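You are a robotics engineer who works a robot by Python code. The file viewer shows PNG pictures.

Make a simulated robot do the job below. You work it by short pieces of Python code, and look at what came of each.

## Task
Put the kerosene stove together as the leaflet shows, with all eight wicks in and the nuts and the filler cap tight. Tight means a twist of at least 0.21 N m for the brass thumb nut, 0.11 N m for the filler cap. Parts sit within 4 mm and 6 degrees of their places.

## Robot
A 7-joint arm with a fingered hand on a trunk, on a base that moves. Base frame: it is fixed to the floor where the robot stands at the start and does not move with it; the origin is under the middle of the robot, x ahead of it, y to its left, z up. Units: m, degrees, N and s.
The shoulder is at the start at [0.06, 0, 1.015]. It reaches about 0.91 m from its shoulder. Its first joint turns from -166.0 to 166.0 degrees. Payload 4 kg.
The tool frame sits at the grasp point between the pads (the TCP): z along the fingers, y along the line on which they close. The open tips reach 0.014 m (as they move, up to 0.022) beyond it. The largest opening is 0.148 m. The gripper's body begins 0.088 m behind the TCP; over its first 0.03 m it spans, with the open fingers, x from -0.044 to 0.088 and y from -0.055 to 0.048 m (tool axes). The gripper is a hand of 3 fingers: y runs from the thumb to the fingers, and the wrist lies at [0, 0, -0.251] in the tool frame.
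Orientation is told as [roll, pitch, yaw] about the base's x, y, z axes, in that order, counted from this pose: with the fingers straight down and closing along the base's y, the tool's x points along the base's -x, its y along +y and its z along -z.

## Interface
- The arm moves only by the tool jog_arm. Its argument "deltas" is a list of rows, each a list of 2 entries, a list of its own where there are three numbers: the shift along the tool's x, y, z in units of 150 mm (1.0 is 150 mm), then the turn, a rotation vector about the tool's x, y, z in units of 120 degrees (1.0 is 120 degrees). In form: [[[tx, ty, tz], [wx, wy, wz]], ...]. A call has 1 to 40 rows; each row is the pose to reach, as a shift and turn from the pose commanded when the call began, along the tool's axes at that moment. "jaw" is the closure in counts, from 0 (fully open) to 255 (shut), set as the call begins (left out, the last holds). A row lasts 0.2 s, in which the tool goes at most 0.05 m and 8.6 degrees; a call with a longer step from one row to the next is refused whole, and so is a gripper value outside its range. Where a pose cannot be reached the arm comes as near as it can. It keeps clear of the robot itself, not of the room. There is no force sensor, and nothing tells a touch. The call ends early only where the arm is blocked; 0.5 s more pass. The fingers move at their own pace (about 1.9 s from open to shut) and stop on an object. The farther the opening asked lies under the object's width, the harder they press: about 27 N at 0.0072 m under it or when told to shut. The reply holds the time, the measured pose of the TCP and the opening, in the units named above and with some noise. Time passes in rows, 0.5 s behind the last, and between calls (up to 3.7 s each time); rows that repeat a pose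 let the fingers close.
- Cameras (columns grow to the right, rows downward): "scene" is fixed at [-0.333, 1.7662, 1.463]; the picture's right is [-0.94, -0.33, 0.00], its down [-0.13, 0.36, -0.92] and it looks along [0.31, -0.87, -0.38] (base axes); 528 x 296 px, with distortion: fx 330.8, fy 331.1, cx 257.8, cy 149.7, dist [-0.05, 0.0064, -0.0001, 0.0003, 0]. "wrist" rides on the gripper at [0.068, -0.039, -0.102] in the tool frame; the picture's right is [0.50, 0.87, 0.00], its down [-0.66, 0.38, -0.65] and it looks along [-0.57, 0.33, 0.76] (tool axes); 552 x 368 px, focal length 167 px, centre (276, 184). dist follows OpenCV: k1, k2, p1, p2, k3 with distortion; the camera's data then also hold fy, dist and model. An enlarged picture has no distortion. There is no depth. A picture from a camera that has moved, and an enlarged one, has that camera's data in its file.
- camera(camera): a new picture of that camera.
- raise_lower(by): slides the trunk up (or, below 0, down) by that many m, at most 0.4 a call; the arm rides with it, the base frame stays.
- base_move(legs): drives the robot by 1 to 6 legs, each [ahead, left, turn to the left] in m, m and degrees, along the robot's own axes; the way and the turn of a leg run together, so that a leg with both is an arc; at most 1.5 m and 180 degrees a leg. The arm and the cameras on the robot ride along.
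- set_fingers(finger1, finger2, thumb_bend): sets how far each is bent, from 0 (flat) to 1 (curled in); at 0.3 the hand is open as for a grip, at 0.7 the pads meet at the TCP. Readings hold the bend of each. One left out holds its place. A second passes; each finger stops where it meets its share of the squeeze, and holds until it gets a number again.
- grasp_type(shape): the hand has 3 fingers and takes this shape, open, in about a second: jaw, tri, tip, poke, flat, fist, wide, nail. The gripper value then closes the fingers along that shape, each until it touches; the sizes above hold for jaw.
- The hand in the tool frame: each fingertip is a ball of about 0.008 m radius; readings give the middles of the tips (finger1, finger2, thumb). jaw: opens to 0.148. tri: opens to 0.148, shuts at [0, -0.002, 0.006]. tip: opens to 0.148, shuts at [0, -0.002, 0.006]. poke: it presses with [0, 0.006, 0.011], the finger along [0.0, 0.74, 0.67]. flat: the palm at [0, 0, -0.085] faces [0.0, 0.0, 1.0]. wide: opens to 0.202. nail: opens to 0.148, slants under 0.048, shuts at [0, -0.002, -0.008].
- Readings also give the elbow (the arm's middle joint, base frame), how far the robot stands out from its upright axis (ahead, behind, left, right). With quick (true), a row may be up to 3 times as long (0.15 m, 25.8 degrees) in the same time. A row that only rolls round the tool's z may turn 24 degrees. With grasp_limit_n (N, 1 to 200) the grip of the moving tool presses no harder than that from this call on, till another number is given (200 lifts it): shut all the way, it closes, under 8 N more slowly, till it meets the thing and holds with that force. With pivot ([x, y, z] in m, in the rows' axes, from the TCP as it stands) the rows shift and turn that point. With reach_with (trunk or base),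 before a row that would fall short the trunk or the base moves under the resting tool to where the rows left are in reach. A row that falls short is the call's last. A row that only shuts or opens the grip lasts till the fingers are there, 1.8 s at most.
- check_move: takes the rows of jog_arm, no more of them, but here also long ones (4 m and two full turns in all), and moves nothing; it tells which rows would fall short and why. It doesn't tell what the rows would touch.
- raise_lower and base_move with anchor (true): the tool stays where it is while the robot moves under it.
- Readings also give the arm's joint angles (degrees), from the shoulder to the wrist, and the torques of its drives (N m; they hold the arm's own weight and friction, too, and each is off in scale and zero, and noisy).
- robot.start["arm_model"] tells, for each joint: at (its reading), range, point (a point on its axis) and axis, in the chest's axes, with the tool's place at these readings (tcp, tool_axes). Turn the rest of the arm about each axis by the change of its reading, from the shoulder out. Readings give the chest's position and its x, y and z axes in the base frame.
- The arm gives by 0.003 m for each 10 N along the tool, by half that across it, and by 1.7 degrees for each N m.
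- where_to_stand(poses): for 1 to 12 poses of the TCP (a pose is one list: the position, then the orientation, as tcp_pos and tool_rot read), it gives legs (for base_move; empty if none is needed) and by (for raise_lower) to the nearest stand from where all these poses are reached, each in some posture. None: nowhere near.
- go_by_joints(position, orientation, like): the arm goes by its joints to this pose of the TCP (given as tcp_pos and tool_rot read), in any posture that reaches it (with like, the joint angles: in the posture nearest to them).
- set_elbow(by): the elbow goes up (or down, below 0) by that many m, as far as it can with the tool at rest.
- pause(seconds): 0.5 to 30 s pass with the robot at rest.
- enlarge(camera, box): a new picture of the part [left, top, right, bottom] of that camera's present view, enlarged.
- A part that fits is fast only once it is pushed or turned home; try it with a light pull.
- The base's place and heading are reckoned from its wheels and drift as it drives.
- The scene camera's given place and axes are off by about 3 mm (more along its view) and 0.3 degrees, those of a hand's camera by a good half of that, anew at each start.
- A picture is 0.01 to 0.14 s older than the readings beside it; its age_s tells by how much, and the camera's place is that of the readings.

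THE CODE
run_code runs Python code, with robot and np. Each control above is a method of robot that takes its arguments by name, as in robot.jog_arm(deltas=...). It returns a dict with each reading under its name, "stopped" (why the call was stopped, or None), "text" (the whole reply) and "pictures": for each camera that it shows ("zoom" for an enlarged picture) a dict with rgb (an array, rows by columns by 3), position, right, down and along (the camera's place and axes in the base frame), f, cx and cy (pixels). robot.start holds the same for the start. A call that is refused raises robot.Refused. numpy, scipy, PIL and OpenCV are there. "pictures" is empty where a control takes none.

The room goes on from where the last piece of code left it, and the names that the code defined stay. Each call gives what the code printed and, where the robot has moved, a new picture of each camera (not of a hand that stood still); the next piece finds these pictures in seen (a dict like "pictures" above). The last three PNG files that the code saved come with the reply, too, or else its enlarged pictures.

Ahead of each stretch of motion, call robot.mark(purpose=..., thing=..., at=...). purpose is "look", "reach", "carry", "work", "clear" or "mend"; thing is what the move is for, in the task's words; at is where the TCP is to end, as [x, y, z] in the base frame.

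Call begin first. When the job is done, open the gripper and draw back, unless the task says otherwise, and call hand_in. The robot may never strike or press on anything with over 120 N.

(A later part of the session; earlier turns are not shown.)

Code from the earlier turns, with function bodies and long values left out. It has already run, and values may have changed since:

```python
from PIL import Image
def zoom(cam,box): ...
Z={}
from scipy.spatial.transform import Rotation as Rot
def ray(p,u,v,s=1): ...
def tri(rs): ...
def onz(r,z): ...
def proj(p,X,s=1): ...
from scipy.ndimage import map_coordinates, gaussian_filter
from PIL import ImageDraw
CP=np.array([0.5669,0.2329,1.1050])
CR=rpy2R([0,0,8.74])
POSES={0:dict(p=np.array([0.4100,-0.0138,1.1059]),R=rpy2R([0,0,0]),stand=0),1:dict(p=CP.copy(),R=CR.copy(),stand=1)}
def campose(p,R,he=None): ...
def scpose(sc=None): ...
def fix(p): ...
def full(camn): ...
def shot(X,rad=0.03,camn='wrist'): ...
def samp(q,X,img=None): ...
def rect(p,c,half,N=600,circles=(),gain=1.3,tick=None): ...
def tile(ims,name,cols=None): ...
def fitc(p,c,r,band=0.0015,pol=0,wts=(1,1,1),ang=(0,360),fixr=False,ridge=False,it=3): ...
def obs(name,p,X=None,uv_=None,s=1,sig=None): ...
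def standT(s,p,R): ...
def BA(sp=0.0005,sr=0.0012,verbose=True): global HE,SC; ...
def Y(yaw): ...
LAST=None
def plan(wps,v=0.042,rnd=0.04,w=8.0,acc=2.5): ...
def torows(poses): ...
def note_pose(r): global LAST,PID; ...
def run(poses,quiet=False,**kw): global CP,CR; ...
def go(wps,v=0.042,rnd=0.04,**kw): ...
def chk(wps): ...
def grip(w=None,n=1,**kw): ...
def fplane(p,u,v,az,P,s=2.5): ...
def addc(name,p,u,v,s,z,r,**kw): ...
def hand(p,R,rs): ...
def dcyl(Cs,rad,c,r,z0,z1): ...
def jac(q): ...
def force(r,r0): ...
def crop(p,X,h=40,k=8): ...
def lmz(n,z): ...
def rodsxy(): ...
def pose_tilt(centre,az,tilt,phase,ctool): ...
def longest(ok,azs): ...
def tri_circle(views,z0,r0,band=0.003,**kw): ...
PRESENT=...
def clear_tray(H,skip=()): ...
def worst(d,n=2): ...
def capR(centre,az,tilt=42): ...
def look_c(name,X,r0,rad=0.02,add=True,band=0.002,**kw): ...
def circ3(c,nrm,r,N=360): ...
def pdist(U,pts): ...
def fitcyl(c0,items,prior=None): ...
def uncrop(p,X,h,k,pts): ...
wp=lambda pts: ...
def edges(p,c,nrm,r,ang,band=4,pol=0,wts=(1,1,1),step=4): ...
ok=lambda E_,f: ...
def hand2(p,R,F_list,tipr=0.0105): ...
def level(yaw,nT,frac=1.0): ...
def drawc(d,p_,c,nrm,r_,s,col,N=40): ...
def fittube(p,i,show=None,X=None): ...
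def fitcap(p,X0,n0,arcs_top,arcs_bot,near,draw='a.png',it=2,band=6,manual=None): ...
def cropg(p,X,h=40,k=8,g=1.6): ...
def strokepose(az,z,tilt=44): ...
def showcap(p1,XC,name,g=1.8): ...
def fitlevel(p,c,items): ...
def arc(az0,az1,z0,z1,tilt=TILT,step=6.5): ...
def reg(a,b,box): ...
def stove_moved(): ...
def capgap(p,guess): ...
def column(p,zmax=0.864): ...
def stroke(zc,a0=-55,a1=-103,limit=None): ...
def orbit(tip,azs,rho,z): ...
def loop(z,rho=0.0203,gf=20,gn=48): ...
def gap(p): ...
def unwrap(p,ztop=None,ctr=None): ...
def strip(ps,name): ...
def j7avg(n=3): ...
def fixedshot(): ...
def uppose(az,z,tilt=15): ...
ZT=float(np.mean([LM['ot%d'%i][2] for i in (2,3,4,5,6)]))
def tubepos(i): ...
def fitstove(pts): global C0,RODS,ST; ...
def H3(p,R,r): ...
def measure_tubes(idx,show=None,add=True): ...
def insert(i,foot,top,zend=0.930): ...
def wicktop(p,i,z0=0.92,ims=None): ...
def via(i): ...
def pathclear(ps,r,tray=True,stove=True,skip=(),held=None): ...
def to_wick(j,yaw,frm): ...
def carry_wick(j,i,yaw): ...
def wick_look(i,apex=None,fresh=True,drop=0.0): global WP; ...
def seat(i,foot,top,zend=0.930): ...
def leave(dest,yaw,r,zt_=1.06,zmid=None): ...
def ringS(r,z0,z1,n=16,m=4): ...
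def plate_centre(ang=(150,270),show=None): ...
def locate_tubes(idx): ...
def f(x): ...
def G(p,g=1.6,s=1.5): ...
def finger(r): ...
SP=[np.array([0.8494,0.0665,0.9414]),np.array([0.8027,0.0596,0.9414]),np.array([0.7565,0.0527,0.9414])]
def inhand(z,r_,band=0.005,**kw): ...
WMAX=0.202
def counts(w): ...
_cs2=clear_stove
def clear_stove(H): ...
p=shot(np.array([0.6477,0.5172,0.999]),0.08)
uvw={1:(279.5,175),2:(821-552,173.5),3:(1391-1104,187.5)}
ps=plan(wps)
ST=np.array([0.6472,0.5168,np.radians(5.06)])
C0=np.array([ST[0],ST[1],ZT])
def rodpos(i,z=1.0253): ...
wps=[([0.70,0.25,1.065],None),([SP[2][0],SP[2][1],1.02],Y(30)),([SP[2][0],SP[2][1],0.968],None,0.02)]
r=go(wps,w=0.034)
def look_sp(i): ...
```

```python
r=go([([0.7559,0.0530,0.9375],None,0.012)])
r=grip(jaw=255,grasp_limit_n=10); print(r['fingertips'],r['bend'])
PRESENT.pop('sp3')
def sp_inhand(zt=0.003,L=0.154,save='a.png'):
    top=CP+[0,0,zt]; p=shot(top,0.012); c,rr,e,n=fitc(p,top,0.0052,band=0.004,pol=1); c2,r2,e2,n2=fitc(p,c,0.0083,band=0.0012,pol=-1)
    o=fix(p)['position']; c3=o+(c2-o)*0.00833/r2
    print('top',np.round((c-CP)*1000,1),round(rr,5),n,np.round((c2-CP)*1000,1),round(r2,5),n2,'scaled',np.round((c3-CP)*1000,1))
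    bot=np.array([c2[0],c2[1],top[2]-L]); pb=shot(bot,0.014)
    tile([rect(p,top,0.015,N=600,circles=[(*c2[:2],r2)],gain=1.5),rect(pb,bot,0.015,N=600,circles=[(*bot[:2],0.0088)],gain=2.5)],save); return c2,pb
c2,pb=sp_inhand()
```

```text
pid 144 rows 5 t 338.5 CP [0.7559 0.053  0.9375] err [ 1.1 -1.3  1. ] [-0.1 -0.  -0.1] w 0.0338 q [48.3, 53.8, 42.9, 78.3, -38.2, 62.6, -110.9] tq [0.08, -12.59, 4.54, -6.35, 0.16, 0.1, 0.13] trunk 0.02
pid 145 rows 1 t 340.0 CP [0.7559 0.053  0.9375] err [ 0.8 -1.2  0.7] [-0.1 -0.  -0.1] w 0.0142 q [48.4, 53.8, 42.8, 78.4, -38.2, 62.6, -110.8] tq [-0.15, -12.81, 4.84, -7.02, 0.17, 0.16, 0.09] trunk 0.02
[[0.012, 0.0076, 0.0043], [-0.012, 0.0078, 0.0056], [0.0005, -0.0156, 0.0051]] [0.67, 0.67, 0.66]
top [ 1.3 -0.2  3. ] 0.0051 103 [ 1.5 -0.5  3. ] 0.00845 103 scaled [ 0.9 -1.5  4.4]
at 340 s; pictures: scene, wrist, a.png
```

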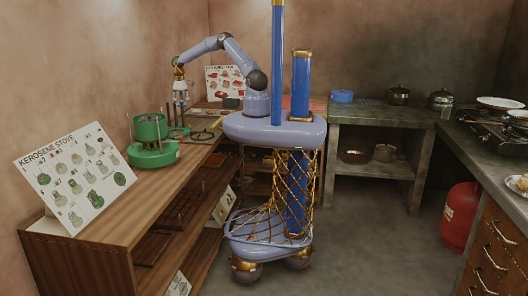

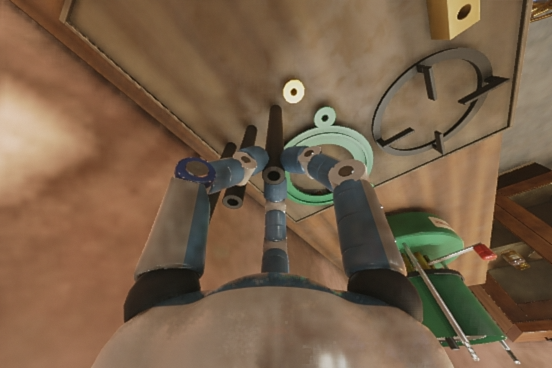

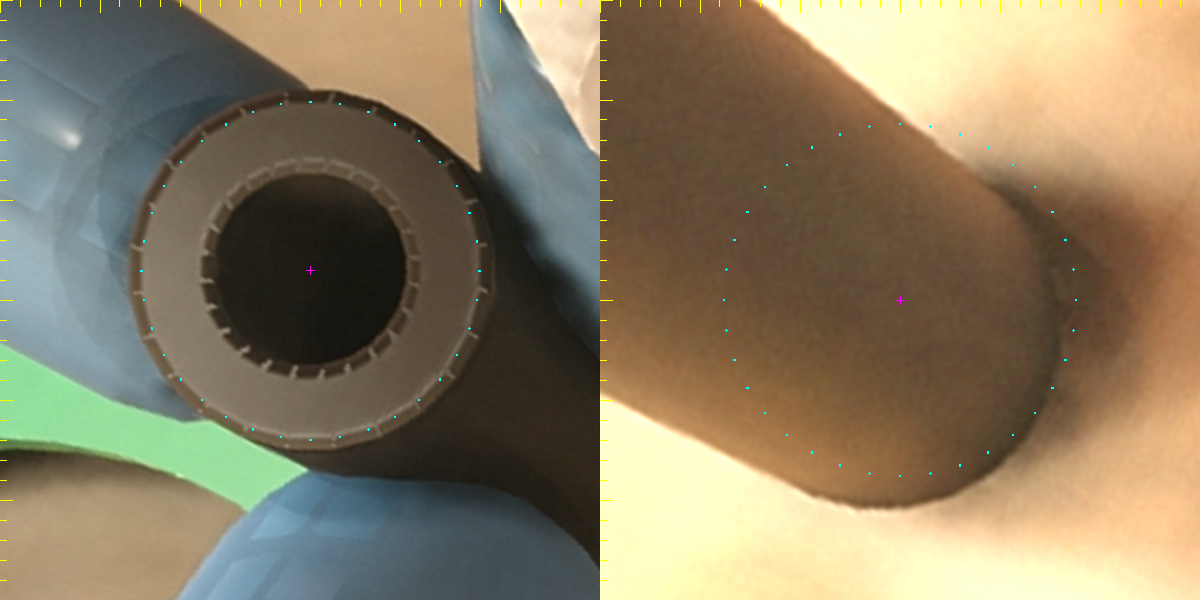

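```python
HSP=(np.array([[0,0,z] for z in np.linspace(0,0.146,25)]),np.full(25,0.009))
T=rodpos(3)
wps=[([CP[0]-0.003,CP[1],0.965],None,0.015),([0.70,0.11,1.10],Y(18),0.04),([0.652,0.33,1.20],Y(0)),([T[0],T[1],1.20],Y(-2.4),0.03),([T[0],T[1],1.184],None,0.012)]
ps=plan(wps,rnd=0.05); print(len(ps),[pathclear(ps[i:i+2],0.015,held=HSP) for i in range(len(ps)-1)]); t=chk(wps); print(t)
assert 'every row' in t and pathclear(ps[:-4],0.015,held=HSP)[0]>10
robot.mark(purpose='carry',thing='spacer tube',at=[float(T[0]),float(T[1]),1.002])
r=run(ps); print(r['fingertips'])
c2,pb=sp_inhand()
s_=shot(T+[0,0,0.004],0.02,'scene'); cropg(s_,T+[0,0,0.01],50,8,1.5).save('b.png')
G(pb,2,2).save('c.png')
```

```text
18 [(12.1, 'nutC'), (13.5, 'nutC'), (22.7, 'nutC'), (45.1, 'ring'), (61.9, 'sp2'), (79.6, 'sp2'), (101.2, 'sp2'), (131.9, 'sp2'), (161.1, 'wall'), (142.6, 'rods'), (105.4, 'rods'), (74.0, 'rods'), (47.9, 'rods'), (24.9, 'rods'), (16.9, 'rods'), (6.0, 'rods'), (2.0, 'rods')]
every row is in reach
fingertips at the last pose, as now bent (base frame): [[0.632, 0.426, 1.18], [0.655, 0.425, 1.179], [0.643, 0.404, 1.18]]
pid 146 rows 18 t 343.9 CP [0.643  0.4185 1.184 ] err [-0.7  1.3 -0.1] [-0.1  0.   0.2] w 0.0143 q [14.0, 28.1, 51.2, 75.2, -21.7, 86.7, -44.0] tq [0.33, -9.47, 3.7, -7.96, 0.21, 0.08, -0.02] trunk 0.02
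[[0.0128, 0.0061, 0.0049], [-0.0121, 0.0053, 0.0058], [-0.0001, -0.015, 0.0061]]
top [ 2.4 -0.2  3. ] 0.00692 54 [3.1 0.5 3. ] 0.00829 34 scaled [3.4 0.7 2.5]
at 344 s; pictures: scene, wrist, a.png, b.png, c.png
```

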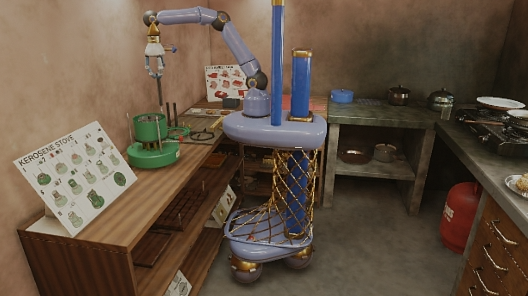

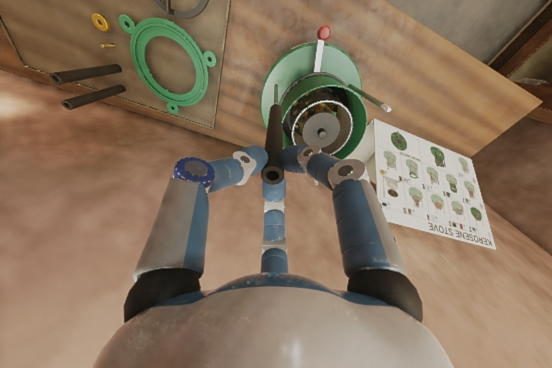

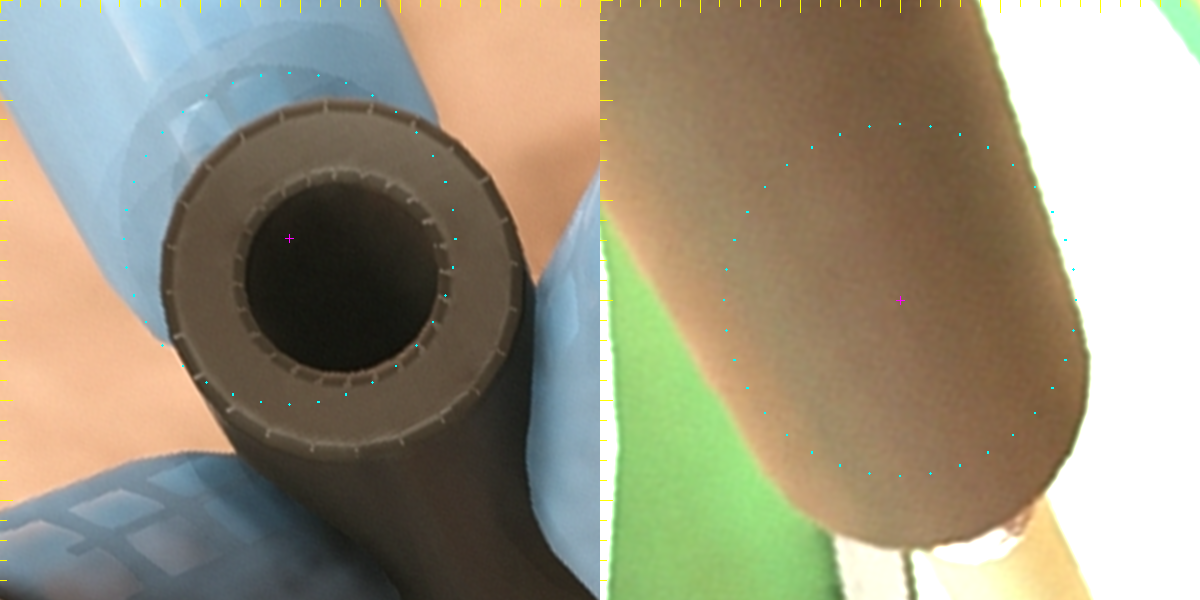

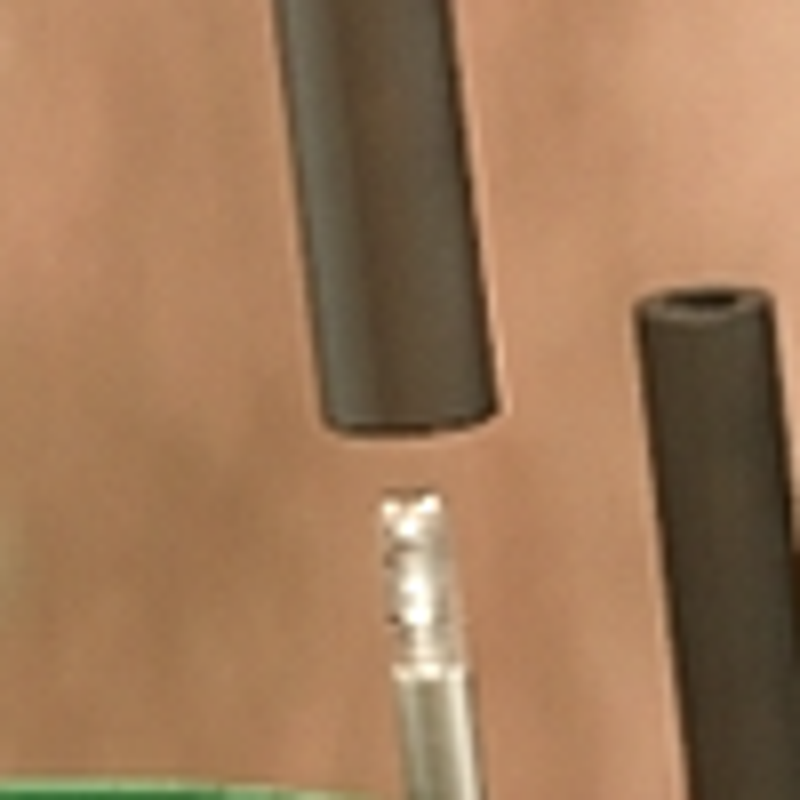

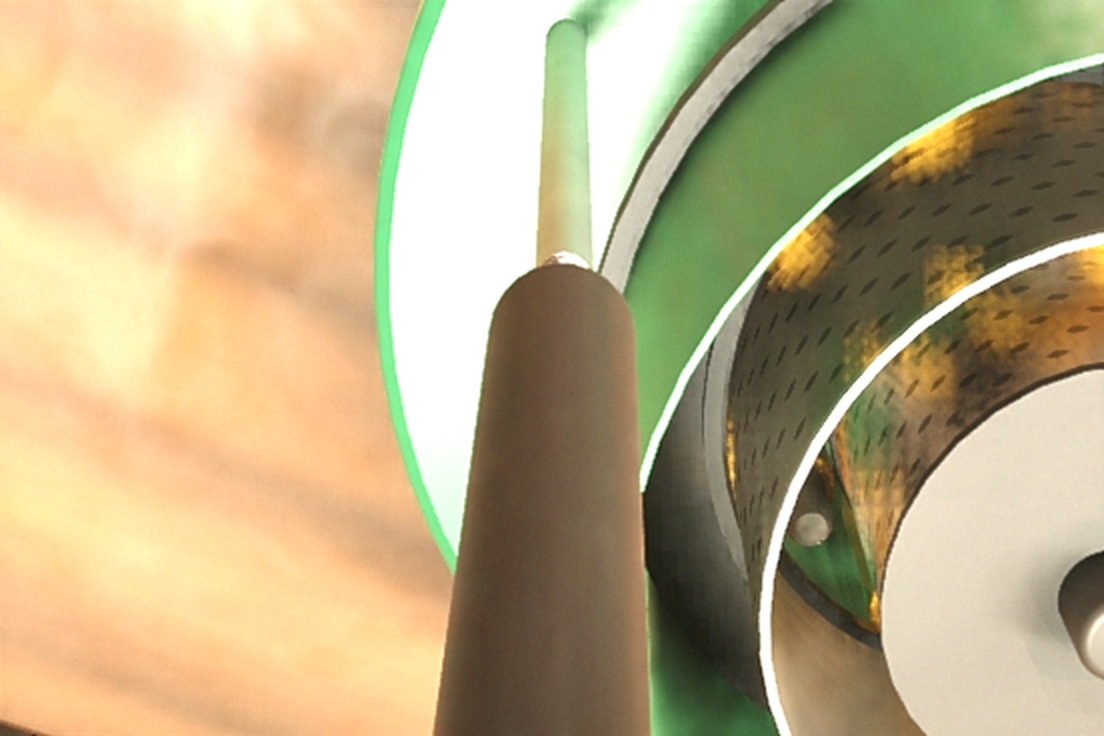

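```python
def side(p,X,z0,z1,half=0.016,ds=0.00005,nz=60):
    q=fix(p); d=np.array(X[:2])-q['position'][:2]; d/=np.linalg.norm(d); e=np.array([d[1],-d[0]])
    s=np.arange(-half,half,ds); z=np.linspace(z1,z0,nz)
    P=np.zeros((nz,len(s),3)); P[...,0]=X[0]+e[0]*s; P[...,1]=X[1]+e[1]*s; P[...,2]=z[:,None]
    return samp(q,P),s,z,e
def edges(p,X,z0,z1,r_,tol=0.004,ch=None):
    I,s,z,e=side(p,X,z0,z1,half=r_+tol+0.002); m=np.log(np.median(I,0)+15); g=np.linalg.norm(gaussian_filter(m,(3,0),order=(1,0)),axis=1)
    best=None
    for w in np.arange(2*r_-0.0008,2*r_+0.0012,0.00005):
        k=int(round(w/0.00005)); sc=np.sqrt(g[:-k]*g[k:]); mid=(s[:-k]+s[k:])/2; sc[np.abs(mid)>tol]=0; j=sc.argmax()
        if best is None or sc[j]>best[0]: best=(sc[j],mid[j],w)
    return best[1],best[2],e
def sp_align(T,zb):
    pw=shot(np.array([[*T[:2],0.93],[*T[:2],1.08],[T[0]+0.012,T[1]-0.012,1.03],[T[0]-0.012,T[1]+0.012,1.03]])); ps_=shot(T+[0,0,0.01],0.03,'scene')
    pt=shot(np.array([[*T[:2],CP[2]-0.06],[*T[:2],CP[2]+0.01],[T[0]+0.015,T[1]-0.015,CP[2]],[T[0]-0.015,T[1]+0.015,CP[2]]])); pts_=shot([*T[:2],CP[2]-0.05],0.03,'scene')
    A=[];b=[];b2=[];ims=[]
    for p_,p2,rz,sz,tz in ((pw,pt,(0.93,0.975),(zb+0.004,zb+0.02),(CP[2]-0.085,CP[2]-0.07)),(ps_,pts_,(1.003,1.022),(zb+0.004,zb+0.02),(CP[2]-0.045,CP[2]-0.025))):
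        a,wa,e=edges(p_,T,*rz,0.004); c,wc,e=edges(p_,T,*sz,0.0089,tol=0.006); t_,wt,e=edges(p2 if p2['pid']=='s' else p_,T,*tz,0.0089,tol=0.006)
        zt_=np.mean(tz); zs=np.mean(sz); sl=(t_-c)/(zt_-zs); cb=c+sl*(zb-zs); ct=c+sl*(zb+0.154-zs)
        print('rod %.2f (w %.1f) foot %.2f (w %.1f) top %.2f (w %.1f) dir'%(a*1e3,wa*1e3,cb*1e3,wc*1e3,ct*1e3,wt*1e3),np.round(e,2)); A.append(e); b.append(cb-a); b2.append(ct-a)
        I,s,z,e=side(p_,T,0.93 if p_['pid']!='s' else 0.995,1.09 if p_['pid']!='s' else 1.06,nz=640); im=Image.fromarray(np.clip(I*1.6,0,255).astype(np.uint8)); d=ImageDraw.Draw(im)
        for v,w_,zz in ((a,wa,rz),(c,wc,sz)):
            for sg in (-1,1): x=(v+sg*w_/2+0.016)/0.00005; d.line([x,(z[0]-zz[0])/(z[0]-z[-1])*640,x,(z[0]-zz[1])/(z[0]-z[-1])*640],fill=(0,255,255))
        ims.append(im)
    tile(ims,'a.png'); fo=np.linalg.solve(A,b); to=np.linalg.solve(A,b2); print('foot-rod',fo*1e3,'top-rod',to*1e3); return fo,to
fo,to=sp_align(T,CP[2]-0.151)
Z['ring146']=shot([0.734,0.182,0.8035],0.115); Z['lf146']=zoom('wrist',[350,110,550,255]); G(Z['lf146'],1.0,3).rotate(180).save('b.png')
```

```text
rod -0.70 (w 7.8) foot -0.19 (w 18.3) top 2.25 (w 18.5) dir [ 0.46 -0.89]
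rod -0.90 (w 8.0) foot 0.48 (w 17.6) top 0.04 (w 17.5) dir [-0.81 -0.59]
foot-rod [-0.9388 -1.0643] top-rod [ 0.9066 -2.8555]
at 344 s; pictures: a.png, b.png
```

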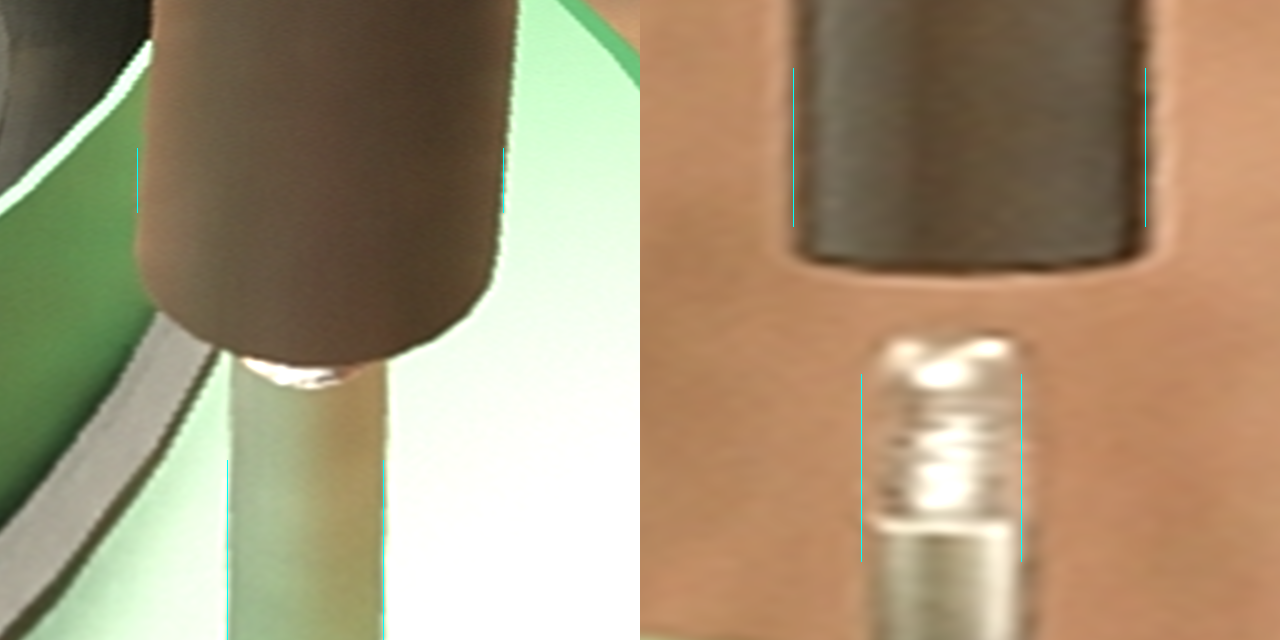

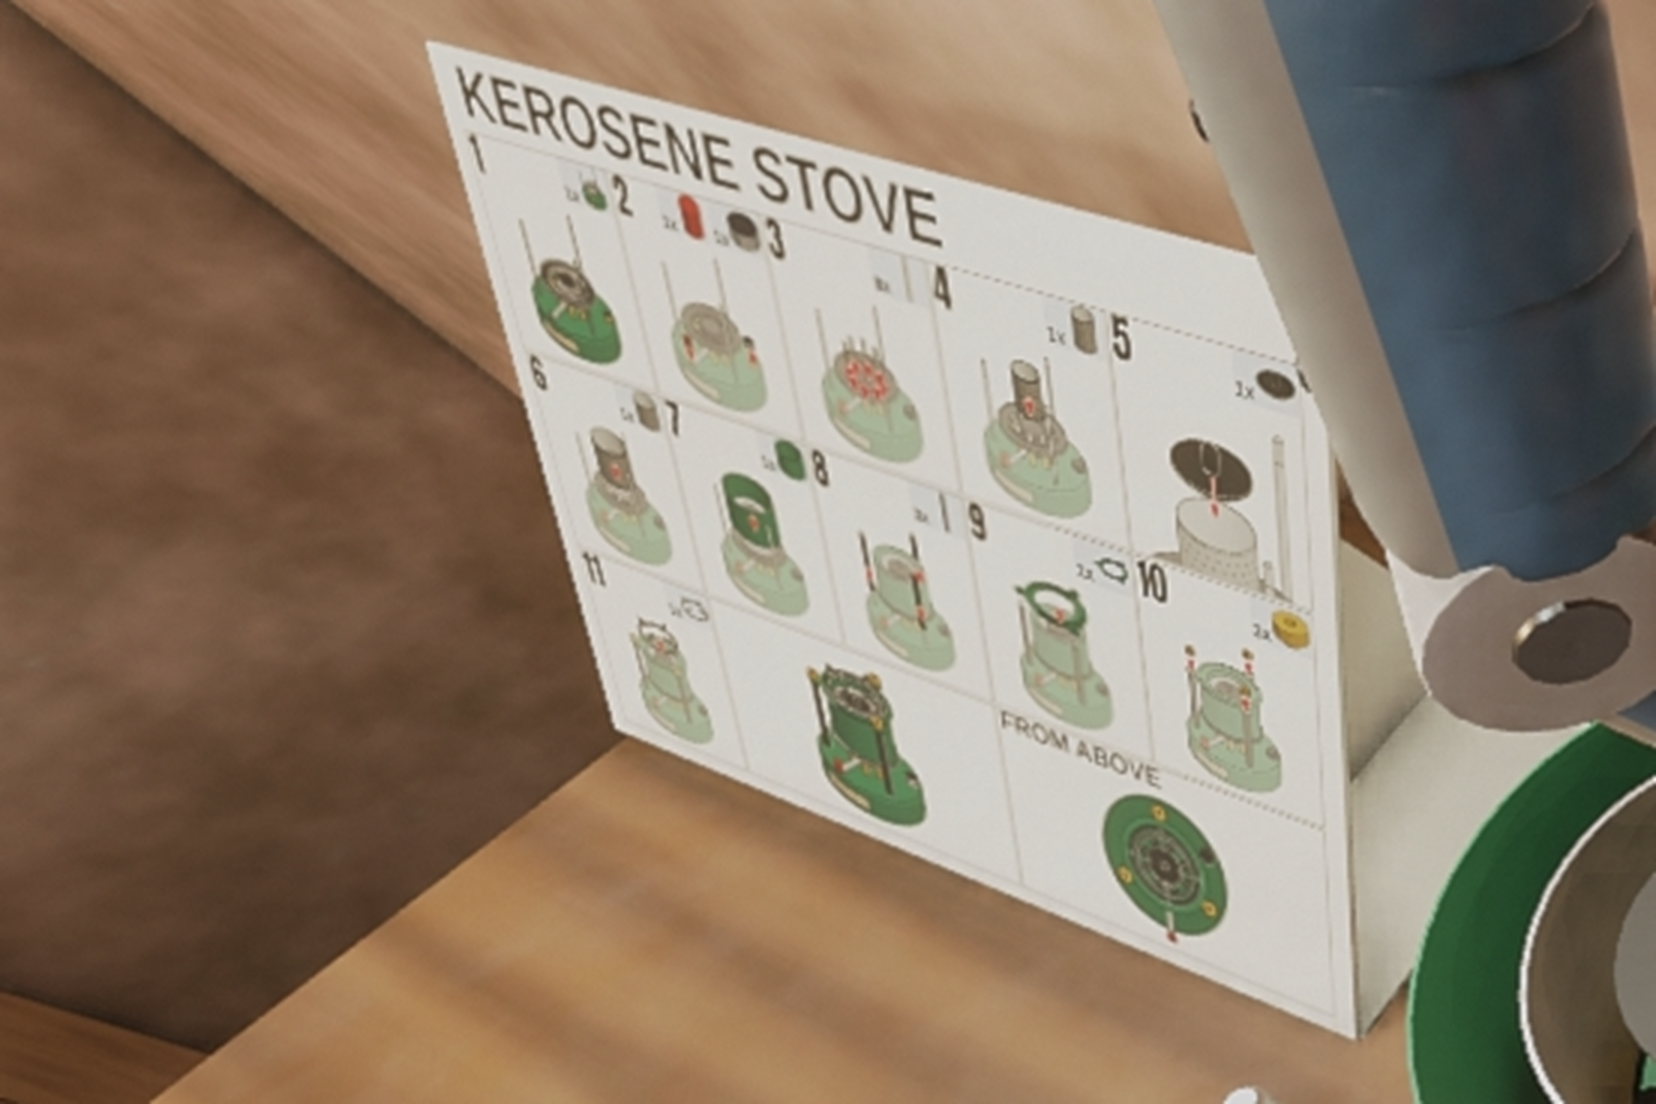

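```python
def sp_start(fo,to,dz=0.020):
    a=np.array([*(to-fo),0.154]); a/=np.linalg.norm(a); Rc=Rot.from_rotvec(np.cross(a,[0,0,1])).as_matrix()
    xy=CP[:2]-to; r0=LAST
    r=go([([*xy,CP[2]-0.004],Rc@CR,0.003),([*xy,CP[2]-dz],None,0.004)],rnd=0.001); print(force(r,r0),r['fingertips'])
    s_=shot(T+[0,0,0.004],0.02,'scene'); pw=shot(np.array([[*T[:2],0.93],[*T[:2],1.08],[T[0]+0.012,T[1]-0.012,1.03],[T[0]-0.012,T[1]+0.012,1.03]]))
    tile([cropg(s_,T,46,8,1.5),G(pw,1.6,1.5)],'a.png'); return r
r=sp_start(np.array([-0.0005,-0.0008]),np.array([0.0013,-0.0025]))
```

```text
pid 147 rows 8 t 346.0 CP [0.6417 0.421  1.164 ] err [1.3 0.4 0. ] [ 0.2 -0.1  0.2] w 0.0143 q [14.1, 28.0, 50.8, 79.0, -22.2, 82.9, -43.0] tq [-0.35, -8.94, 3.41, -7.95, 0.13, 0.07, 0.09] trunk 0.02
[-0.1669 -0.0398  0.824 ] [[0.0128, 0.0061, 0.0049], [-0.0121, 0.0053, 0.0058], [-0.0001, -0.015, 0.0061]]
at 346 s; pictures: scene, wrist, a.png
```

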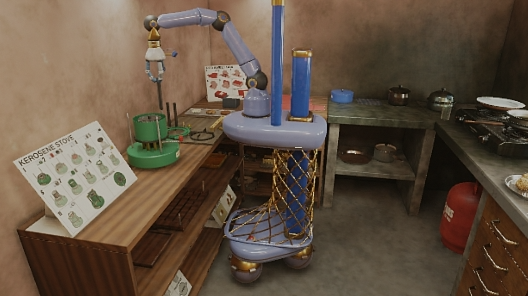

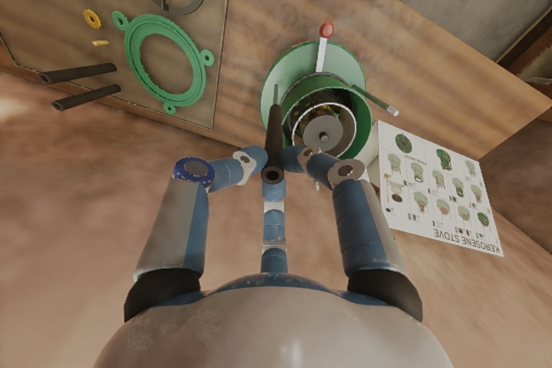

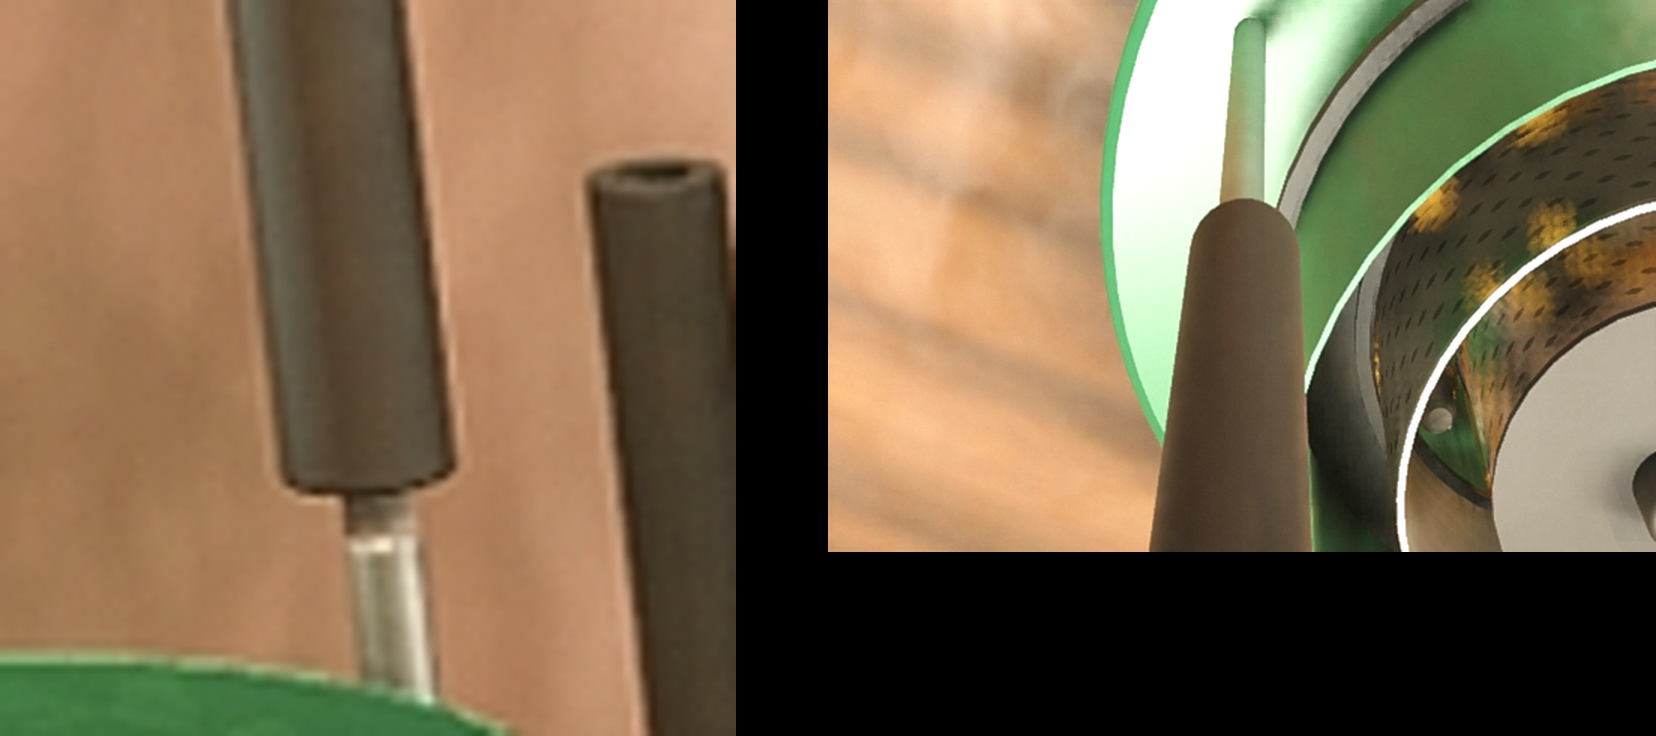

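```python
r0=LAST
r=go([([CP[0],CP[1],1.155],None,0.006),([CP[0],CP[1],1.095],None,0.018)],rnd=0.001); f_=force(r,r0); print(f_,r['fingertips'])
assert abs(r['tcp_pos'][2]-CP[2])<0.0025
print(worst(clear_stove(H3([CP[0],CP[1],1.002],CR,0.0152)),3))
r0=LAST
r=go([([CP[0],CP[1],1.014],None,0.02),([CP[0],CP[1],1.0015],None,0.005)],rnd=0.001); print(force(r,r0),r['fingertips'])
p=shot(CP+[0,0,0.0],0.035); G(p,1.6,2).save('a.png')
s_=shot(np.array([*T[:2],0.93]),0.16,'scene'); G(s_,1.5,2.5).save('b.png')
```

```text
pid 148 rows 7 t 347.9 CP [0.6417 0.421  1.095 ] err [0.3 0.9 1. ] [0.2 0.1 0.3] w 0.0141 q [15.1, 30.6, 50.3, 88.4, -25.0, 72.4, -40.3] tq [0.48, -9.7, 3.9, -7.73, 0.15, 0.09, 0.03] trunk 0.02
[ 0.1086  0.204  -1.0493] [[0.0111, 0.0055, 0.0056], [-0.0121, 0.0053, 0.0058], [-0.0003, -0.0154, 0.0059]]
[('rods', np.float64(-0.6)), ('drum', np.float64(0.2)), ('core', np.float64(18.8))]
pid 149 rows 9 t 349.9 CP [0.6417 0.421  1.0015] err [-0.5  1.1  2.1] [ 0.1 -0.   0.2] w 0.0142 q [12.4, 36.5, 45.3, 96.4, -30.2, 59.7, -36.1] tq [-0.11, -9.81, 3.59, -6.93, 0.07, 0.08, 0.08] trunk 0.02
[-0.0615 -0.0315  1.5863] [[0.0109, 0.0049, 0.0048], [-0.0121, 0.0053, 0.0058], [-0.0003, -0.0154, 0.0059]]
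at 350 s; pictures: scene, wrist, a.png, b.png
```

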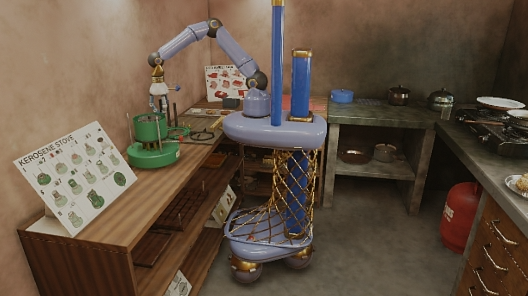

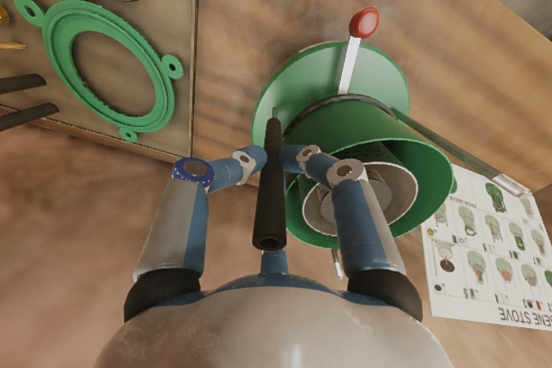

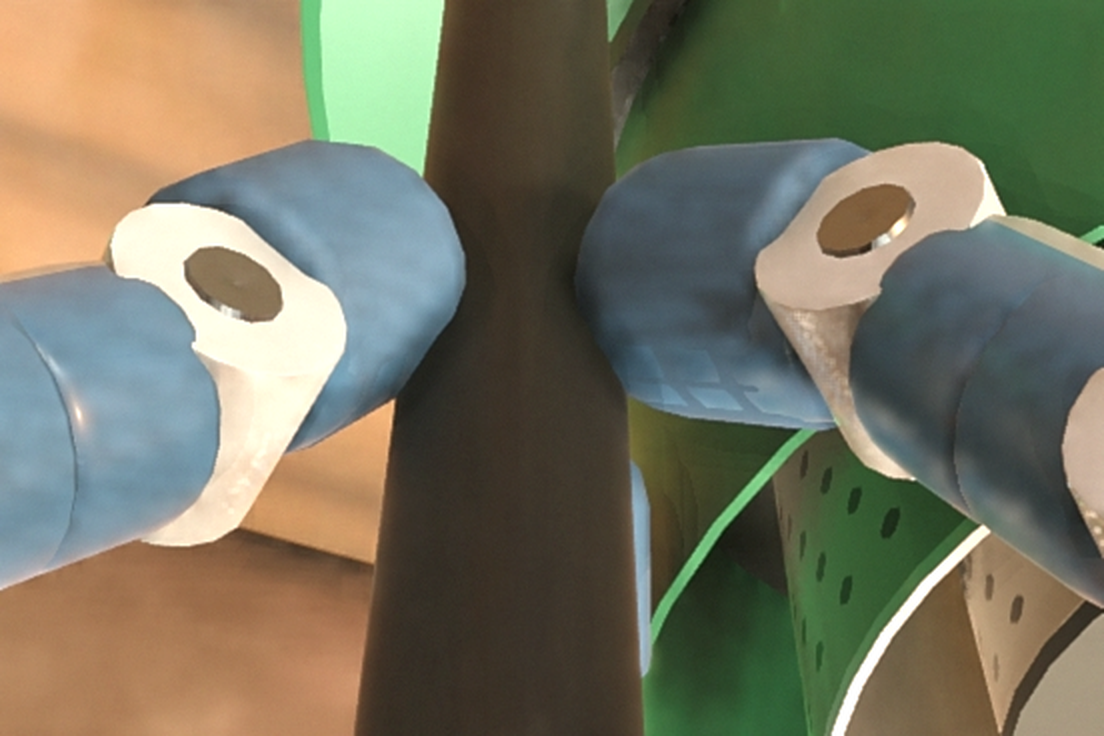

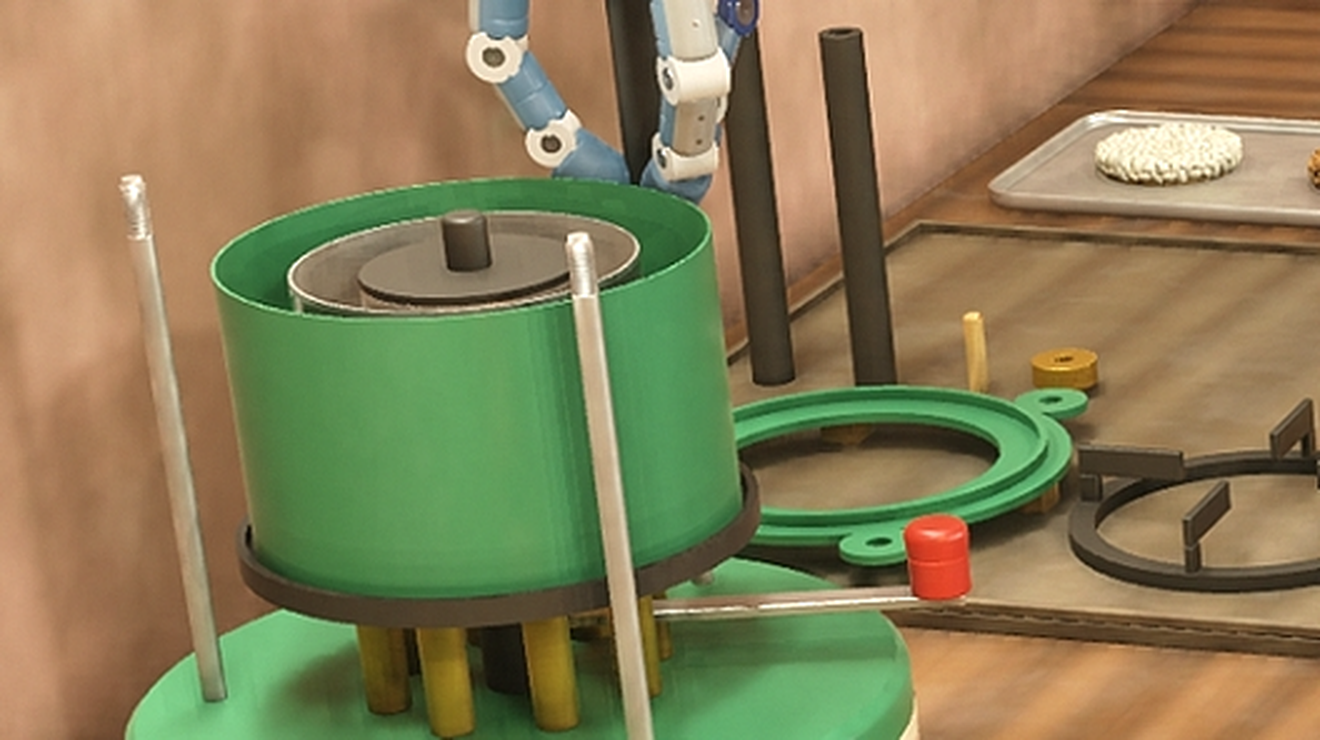

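```python
pw=shot(np.array([[*T[:2],0.85],[*T[:2],1.0],[T[0]+0.012,T[1]-0.012,0.9],[T[0]-0.012,T[1]+0.012,0.9]])); G(pw,1.6,2).save('a.png')
pt=shot(np.array([*T[:2],1.055]),0.02); G(pt,2.0,2).save('b.png')
s_=shot(np.array([*T[:2],1.04]),0.06,'scene'); G(s_,1.5,2.5).save('c.png')
for z in (0.85,0.87,0.89,0.9,0.91,0.92): print(z,proj(fix(pw),[T[0]-0.008,T[1]-0.004,z],2))
for z in (1.04,1.05,1.06): print(z,proj(fix(pt),[T[0],T[1],z],2))
```

```text
0.85 [558.2988 -78.1239]
0.87 [555.3989 -25.7712]
0.89 [552.0784  34.1744]
0.9 [550.2308  67.5301]
0.91 [548.2387 103.4938]
0.92 [546.0845 142.3838]
1.04 [566.0871 138.0767]
1.05 [557.3783 306.6219]
1.06 [547.1361 504.842 ]
at 350 s; pictures: a.png, b.png, c.png
```

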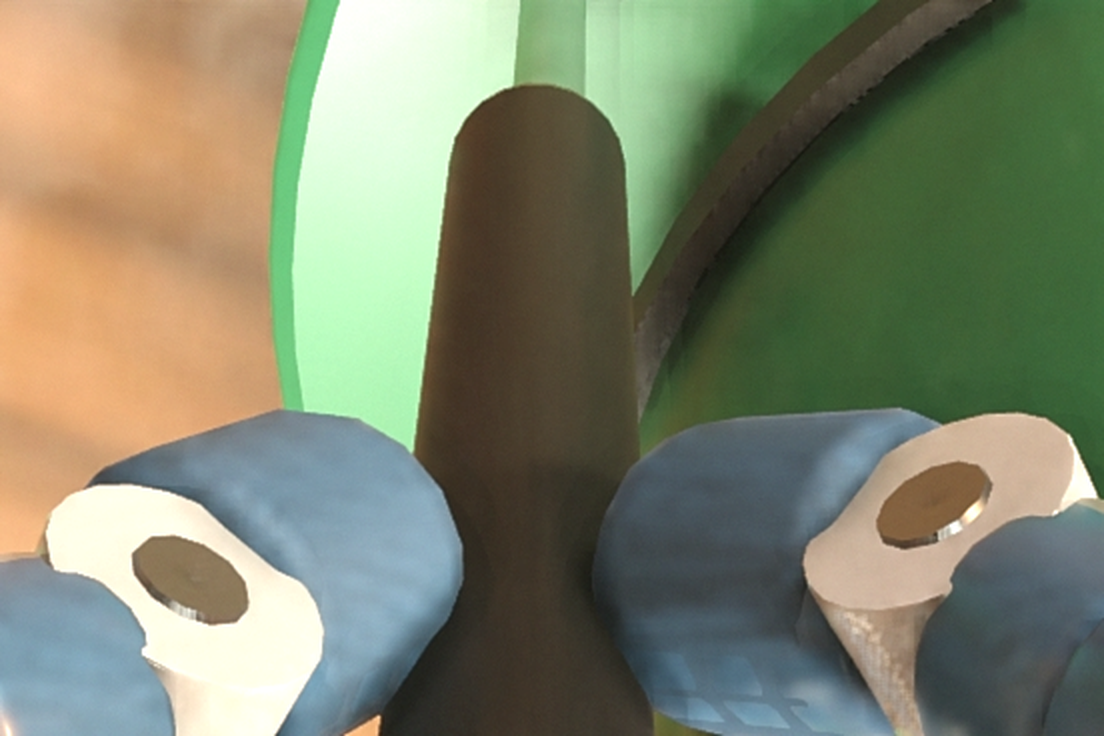

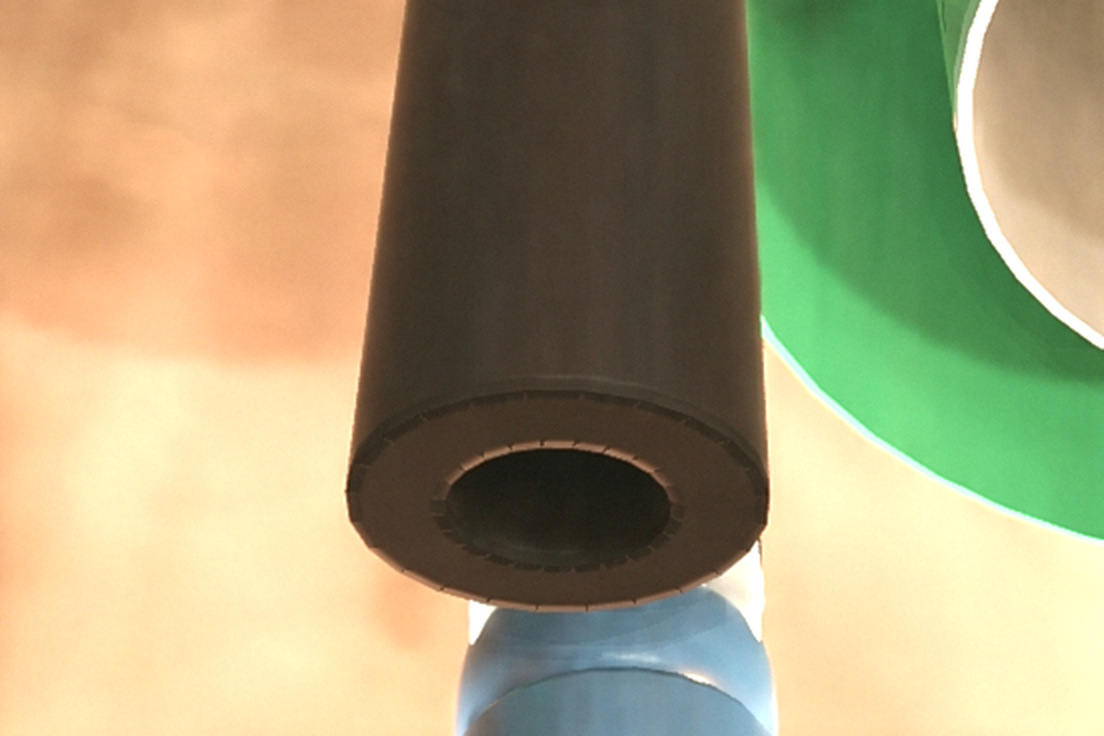

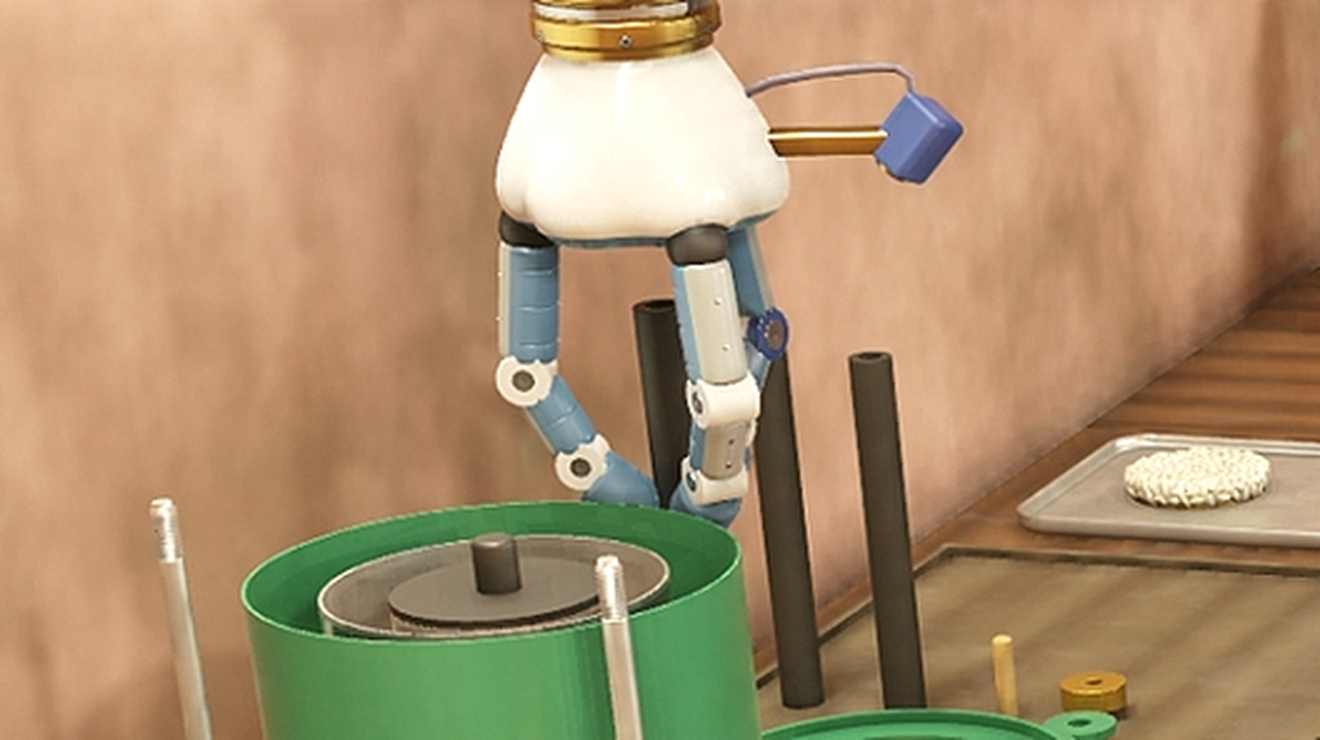

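```python
print(r0['clock'],r0['pictures'].keys())
if r0['pictures']:
    tile([G(r0['pictures']['wrist'],1.5,1.5),G(r0['pictures']['scene'],1.3,1.5)],'a.png')
pw=shot(np.array([*T[:2],0.908]),0.025); rect(pw,[T[0],T[1]+0.005,0.906],0.03,N=900,circles=[(*T[:2],0.009),(*C0[:2],0.082)],gain=1.6).save('b.png')
for k in (146,147,148,149): print(k,POSES[k]['r']['joint torques'],np.array(POSES[k]['r']['tcp_pos'])-POSES[k]['p'])
```

```text
347.9 dict_keys([])
146 [0.33, -9.47, 3.7, -7.96, 0.21, 0.08, -0.02] [-0.0007  0.0013 -0.0001]
147 [-0.35, -8.94, 3.41, -7.95, 0.13, 0.07, 0.09] [0.0013 0.0004 0.    ]
148 [0.48, -9.7, 3.9, -7.73, 0.15, 0.09, 0.03] [0.0003 0.0009 0.001 ]
149 [-0.11, -9.81, 3.59, -6.93, 0.07, 0.08, 0.08] [-0.0005  0.0011  0.0021]
at 350 s; pictures: b.png
```

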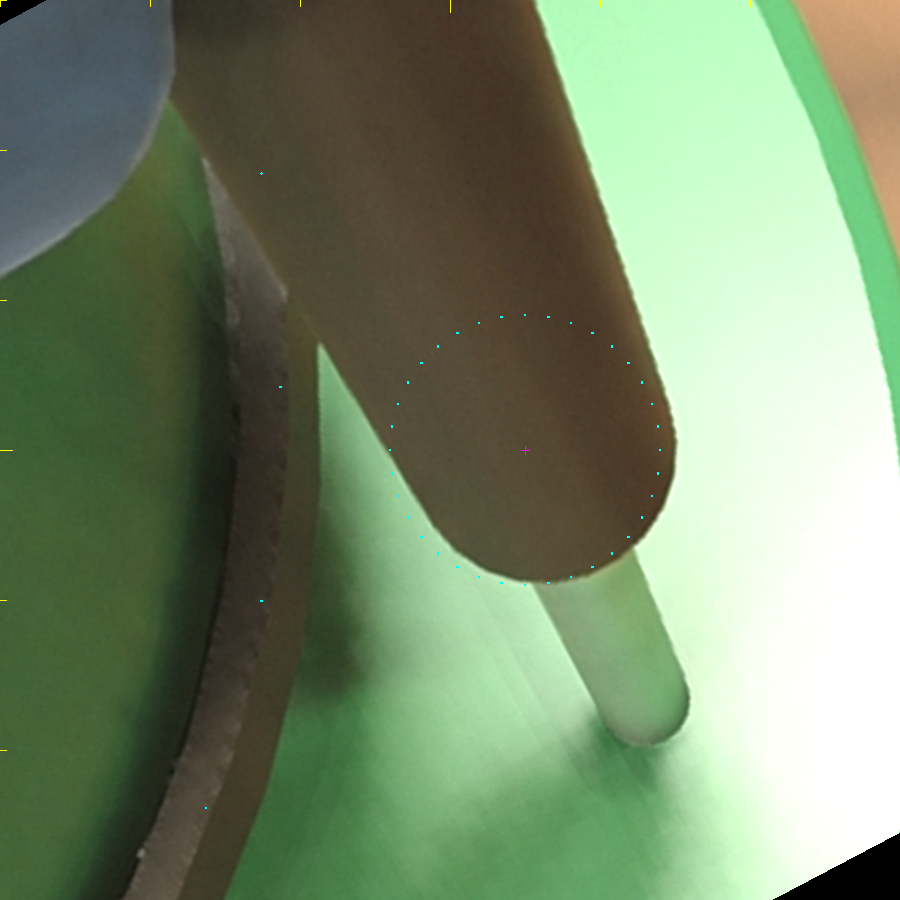

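```python
robot.mark(purpose='mend',thing='spacer tube',at=[float(x) for x in CP])
r=grip(n=4,grasp_limit_n=1); print(r['fingertips'],r['bend'],force(r,POSES[149]['r']))
pt=shot(np.array([[*T[:2],0.85],[*T[:2],1.07],[T[0]+0.012,T[1]-0.012,1.0],[T[0]-0.012,T[1]+0.012,1.0]])); G(pt,1.6,2).save('a.png')
for z in (1.0,1.02,1.04,1.05,1.06): print(z,proj(fix(pt),[T[0],T[1],z],2))
```

```text
pid 150 rows 4 t 351.1 CP [0.6417 0.421  1.0015] err [-0.5  1.1  2.1] [ 0.1 -0.   0.2] w 0.0141 q [12.5, 36.5, 45.3, 96.4, -30.2, 59.6, -36.1] tq [-0.12, -10.02, 3.92, -7.42, 0.13, 0.16, 0.05] trunk 0.02
[[0.0131, 0.007, 0.006], [-0.0137, 0.0069, 0.0064], [-0.0004, -0.0162, 0.0057]] [0.67, 0.66, 0.66] [ 0.3824  0.0601 -1.6316]
1.0 [549.3294 299.4641]
1.02 [544.9809 383.6222]
1.04 [539.3304 492.9785]
1.05 [535.8194 560.9286]
1.06 [531.6902 640.8423]
at 351 s; pictures: scene, wrist, a.png
```

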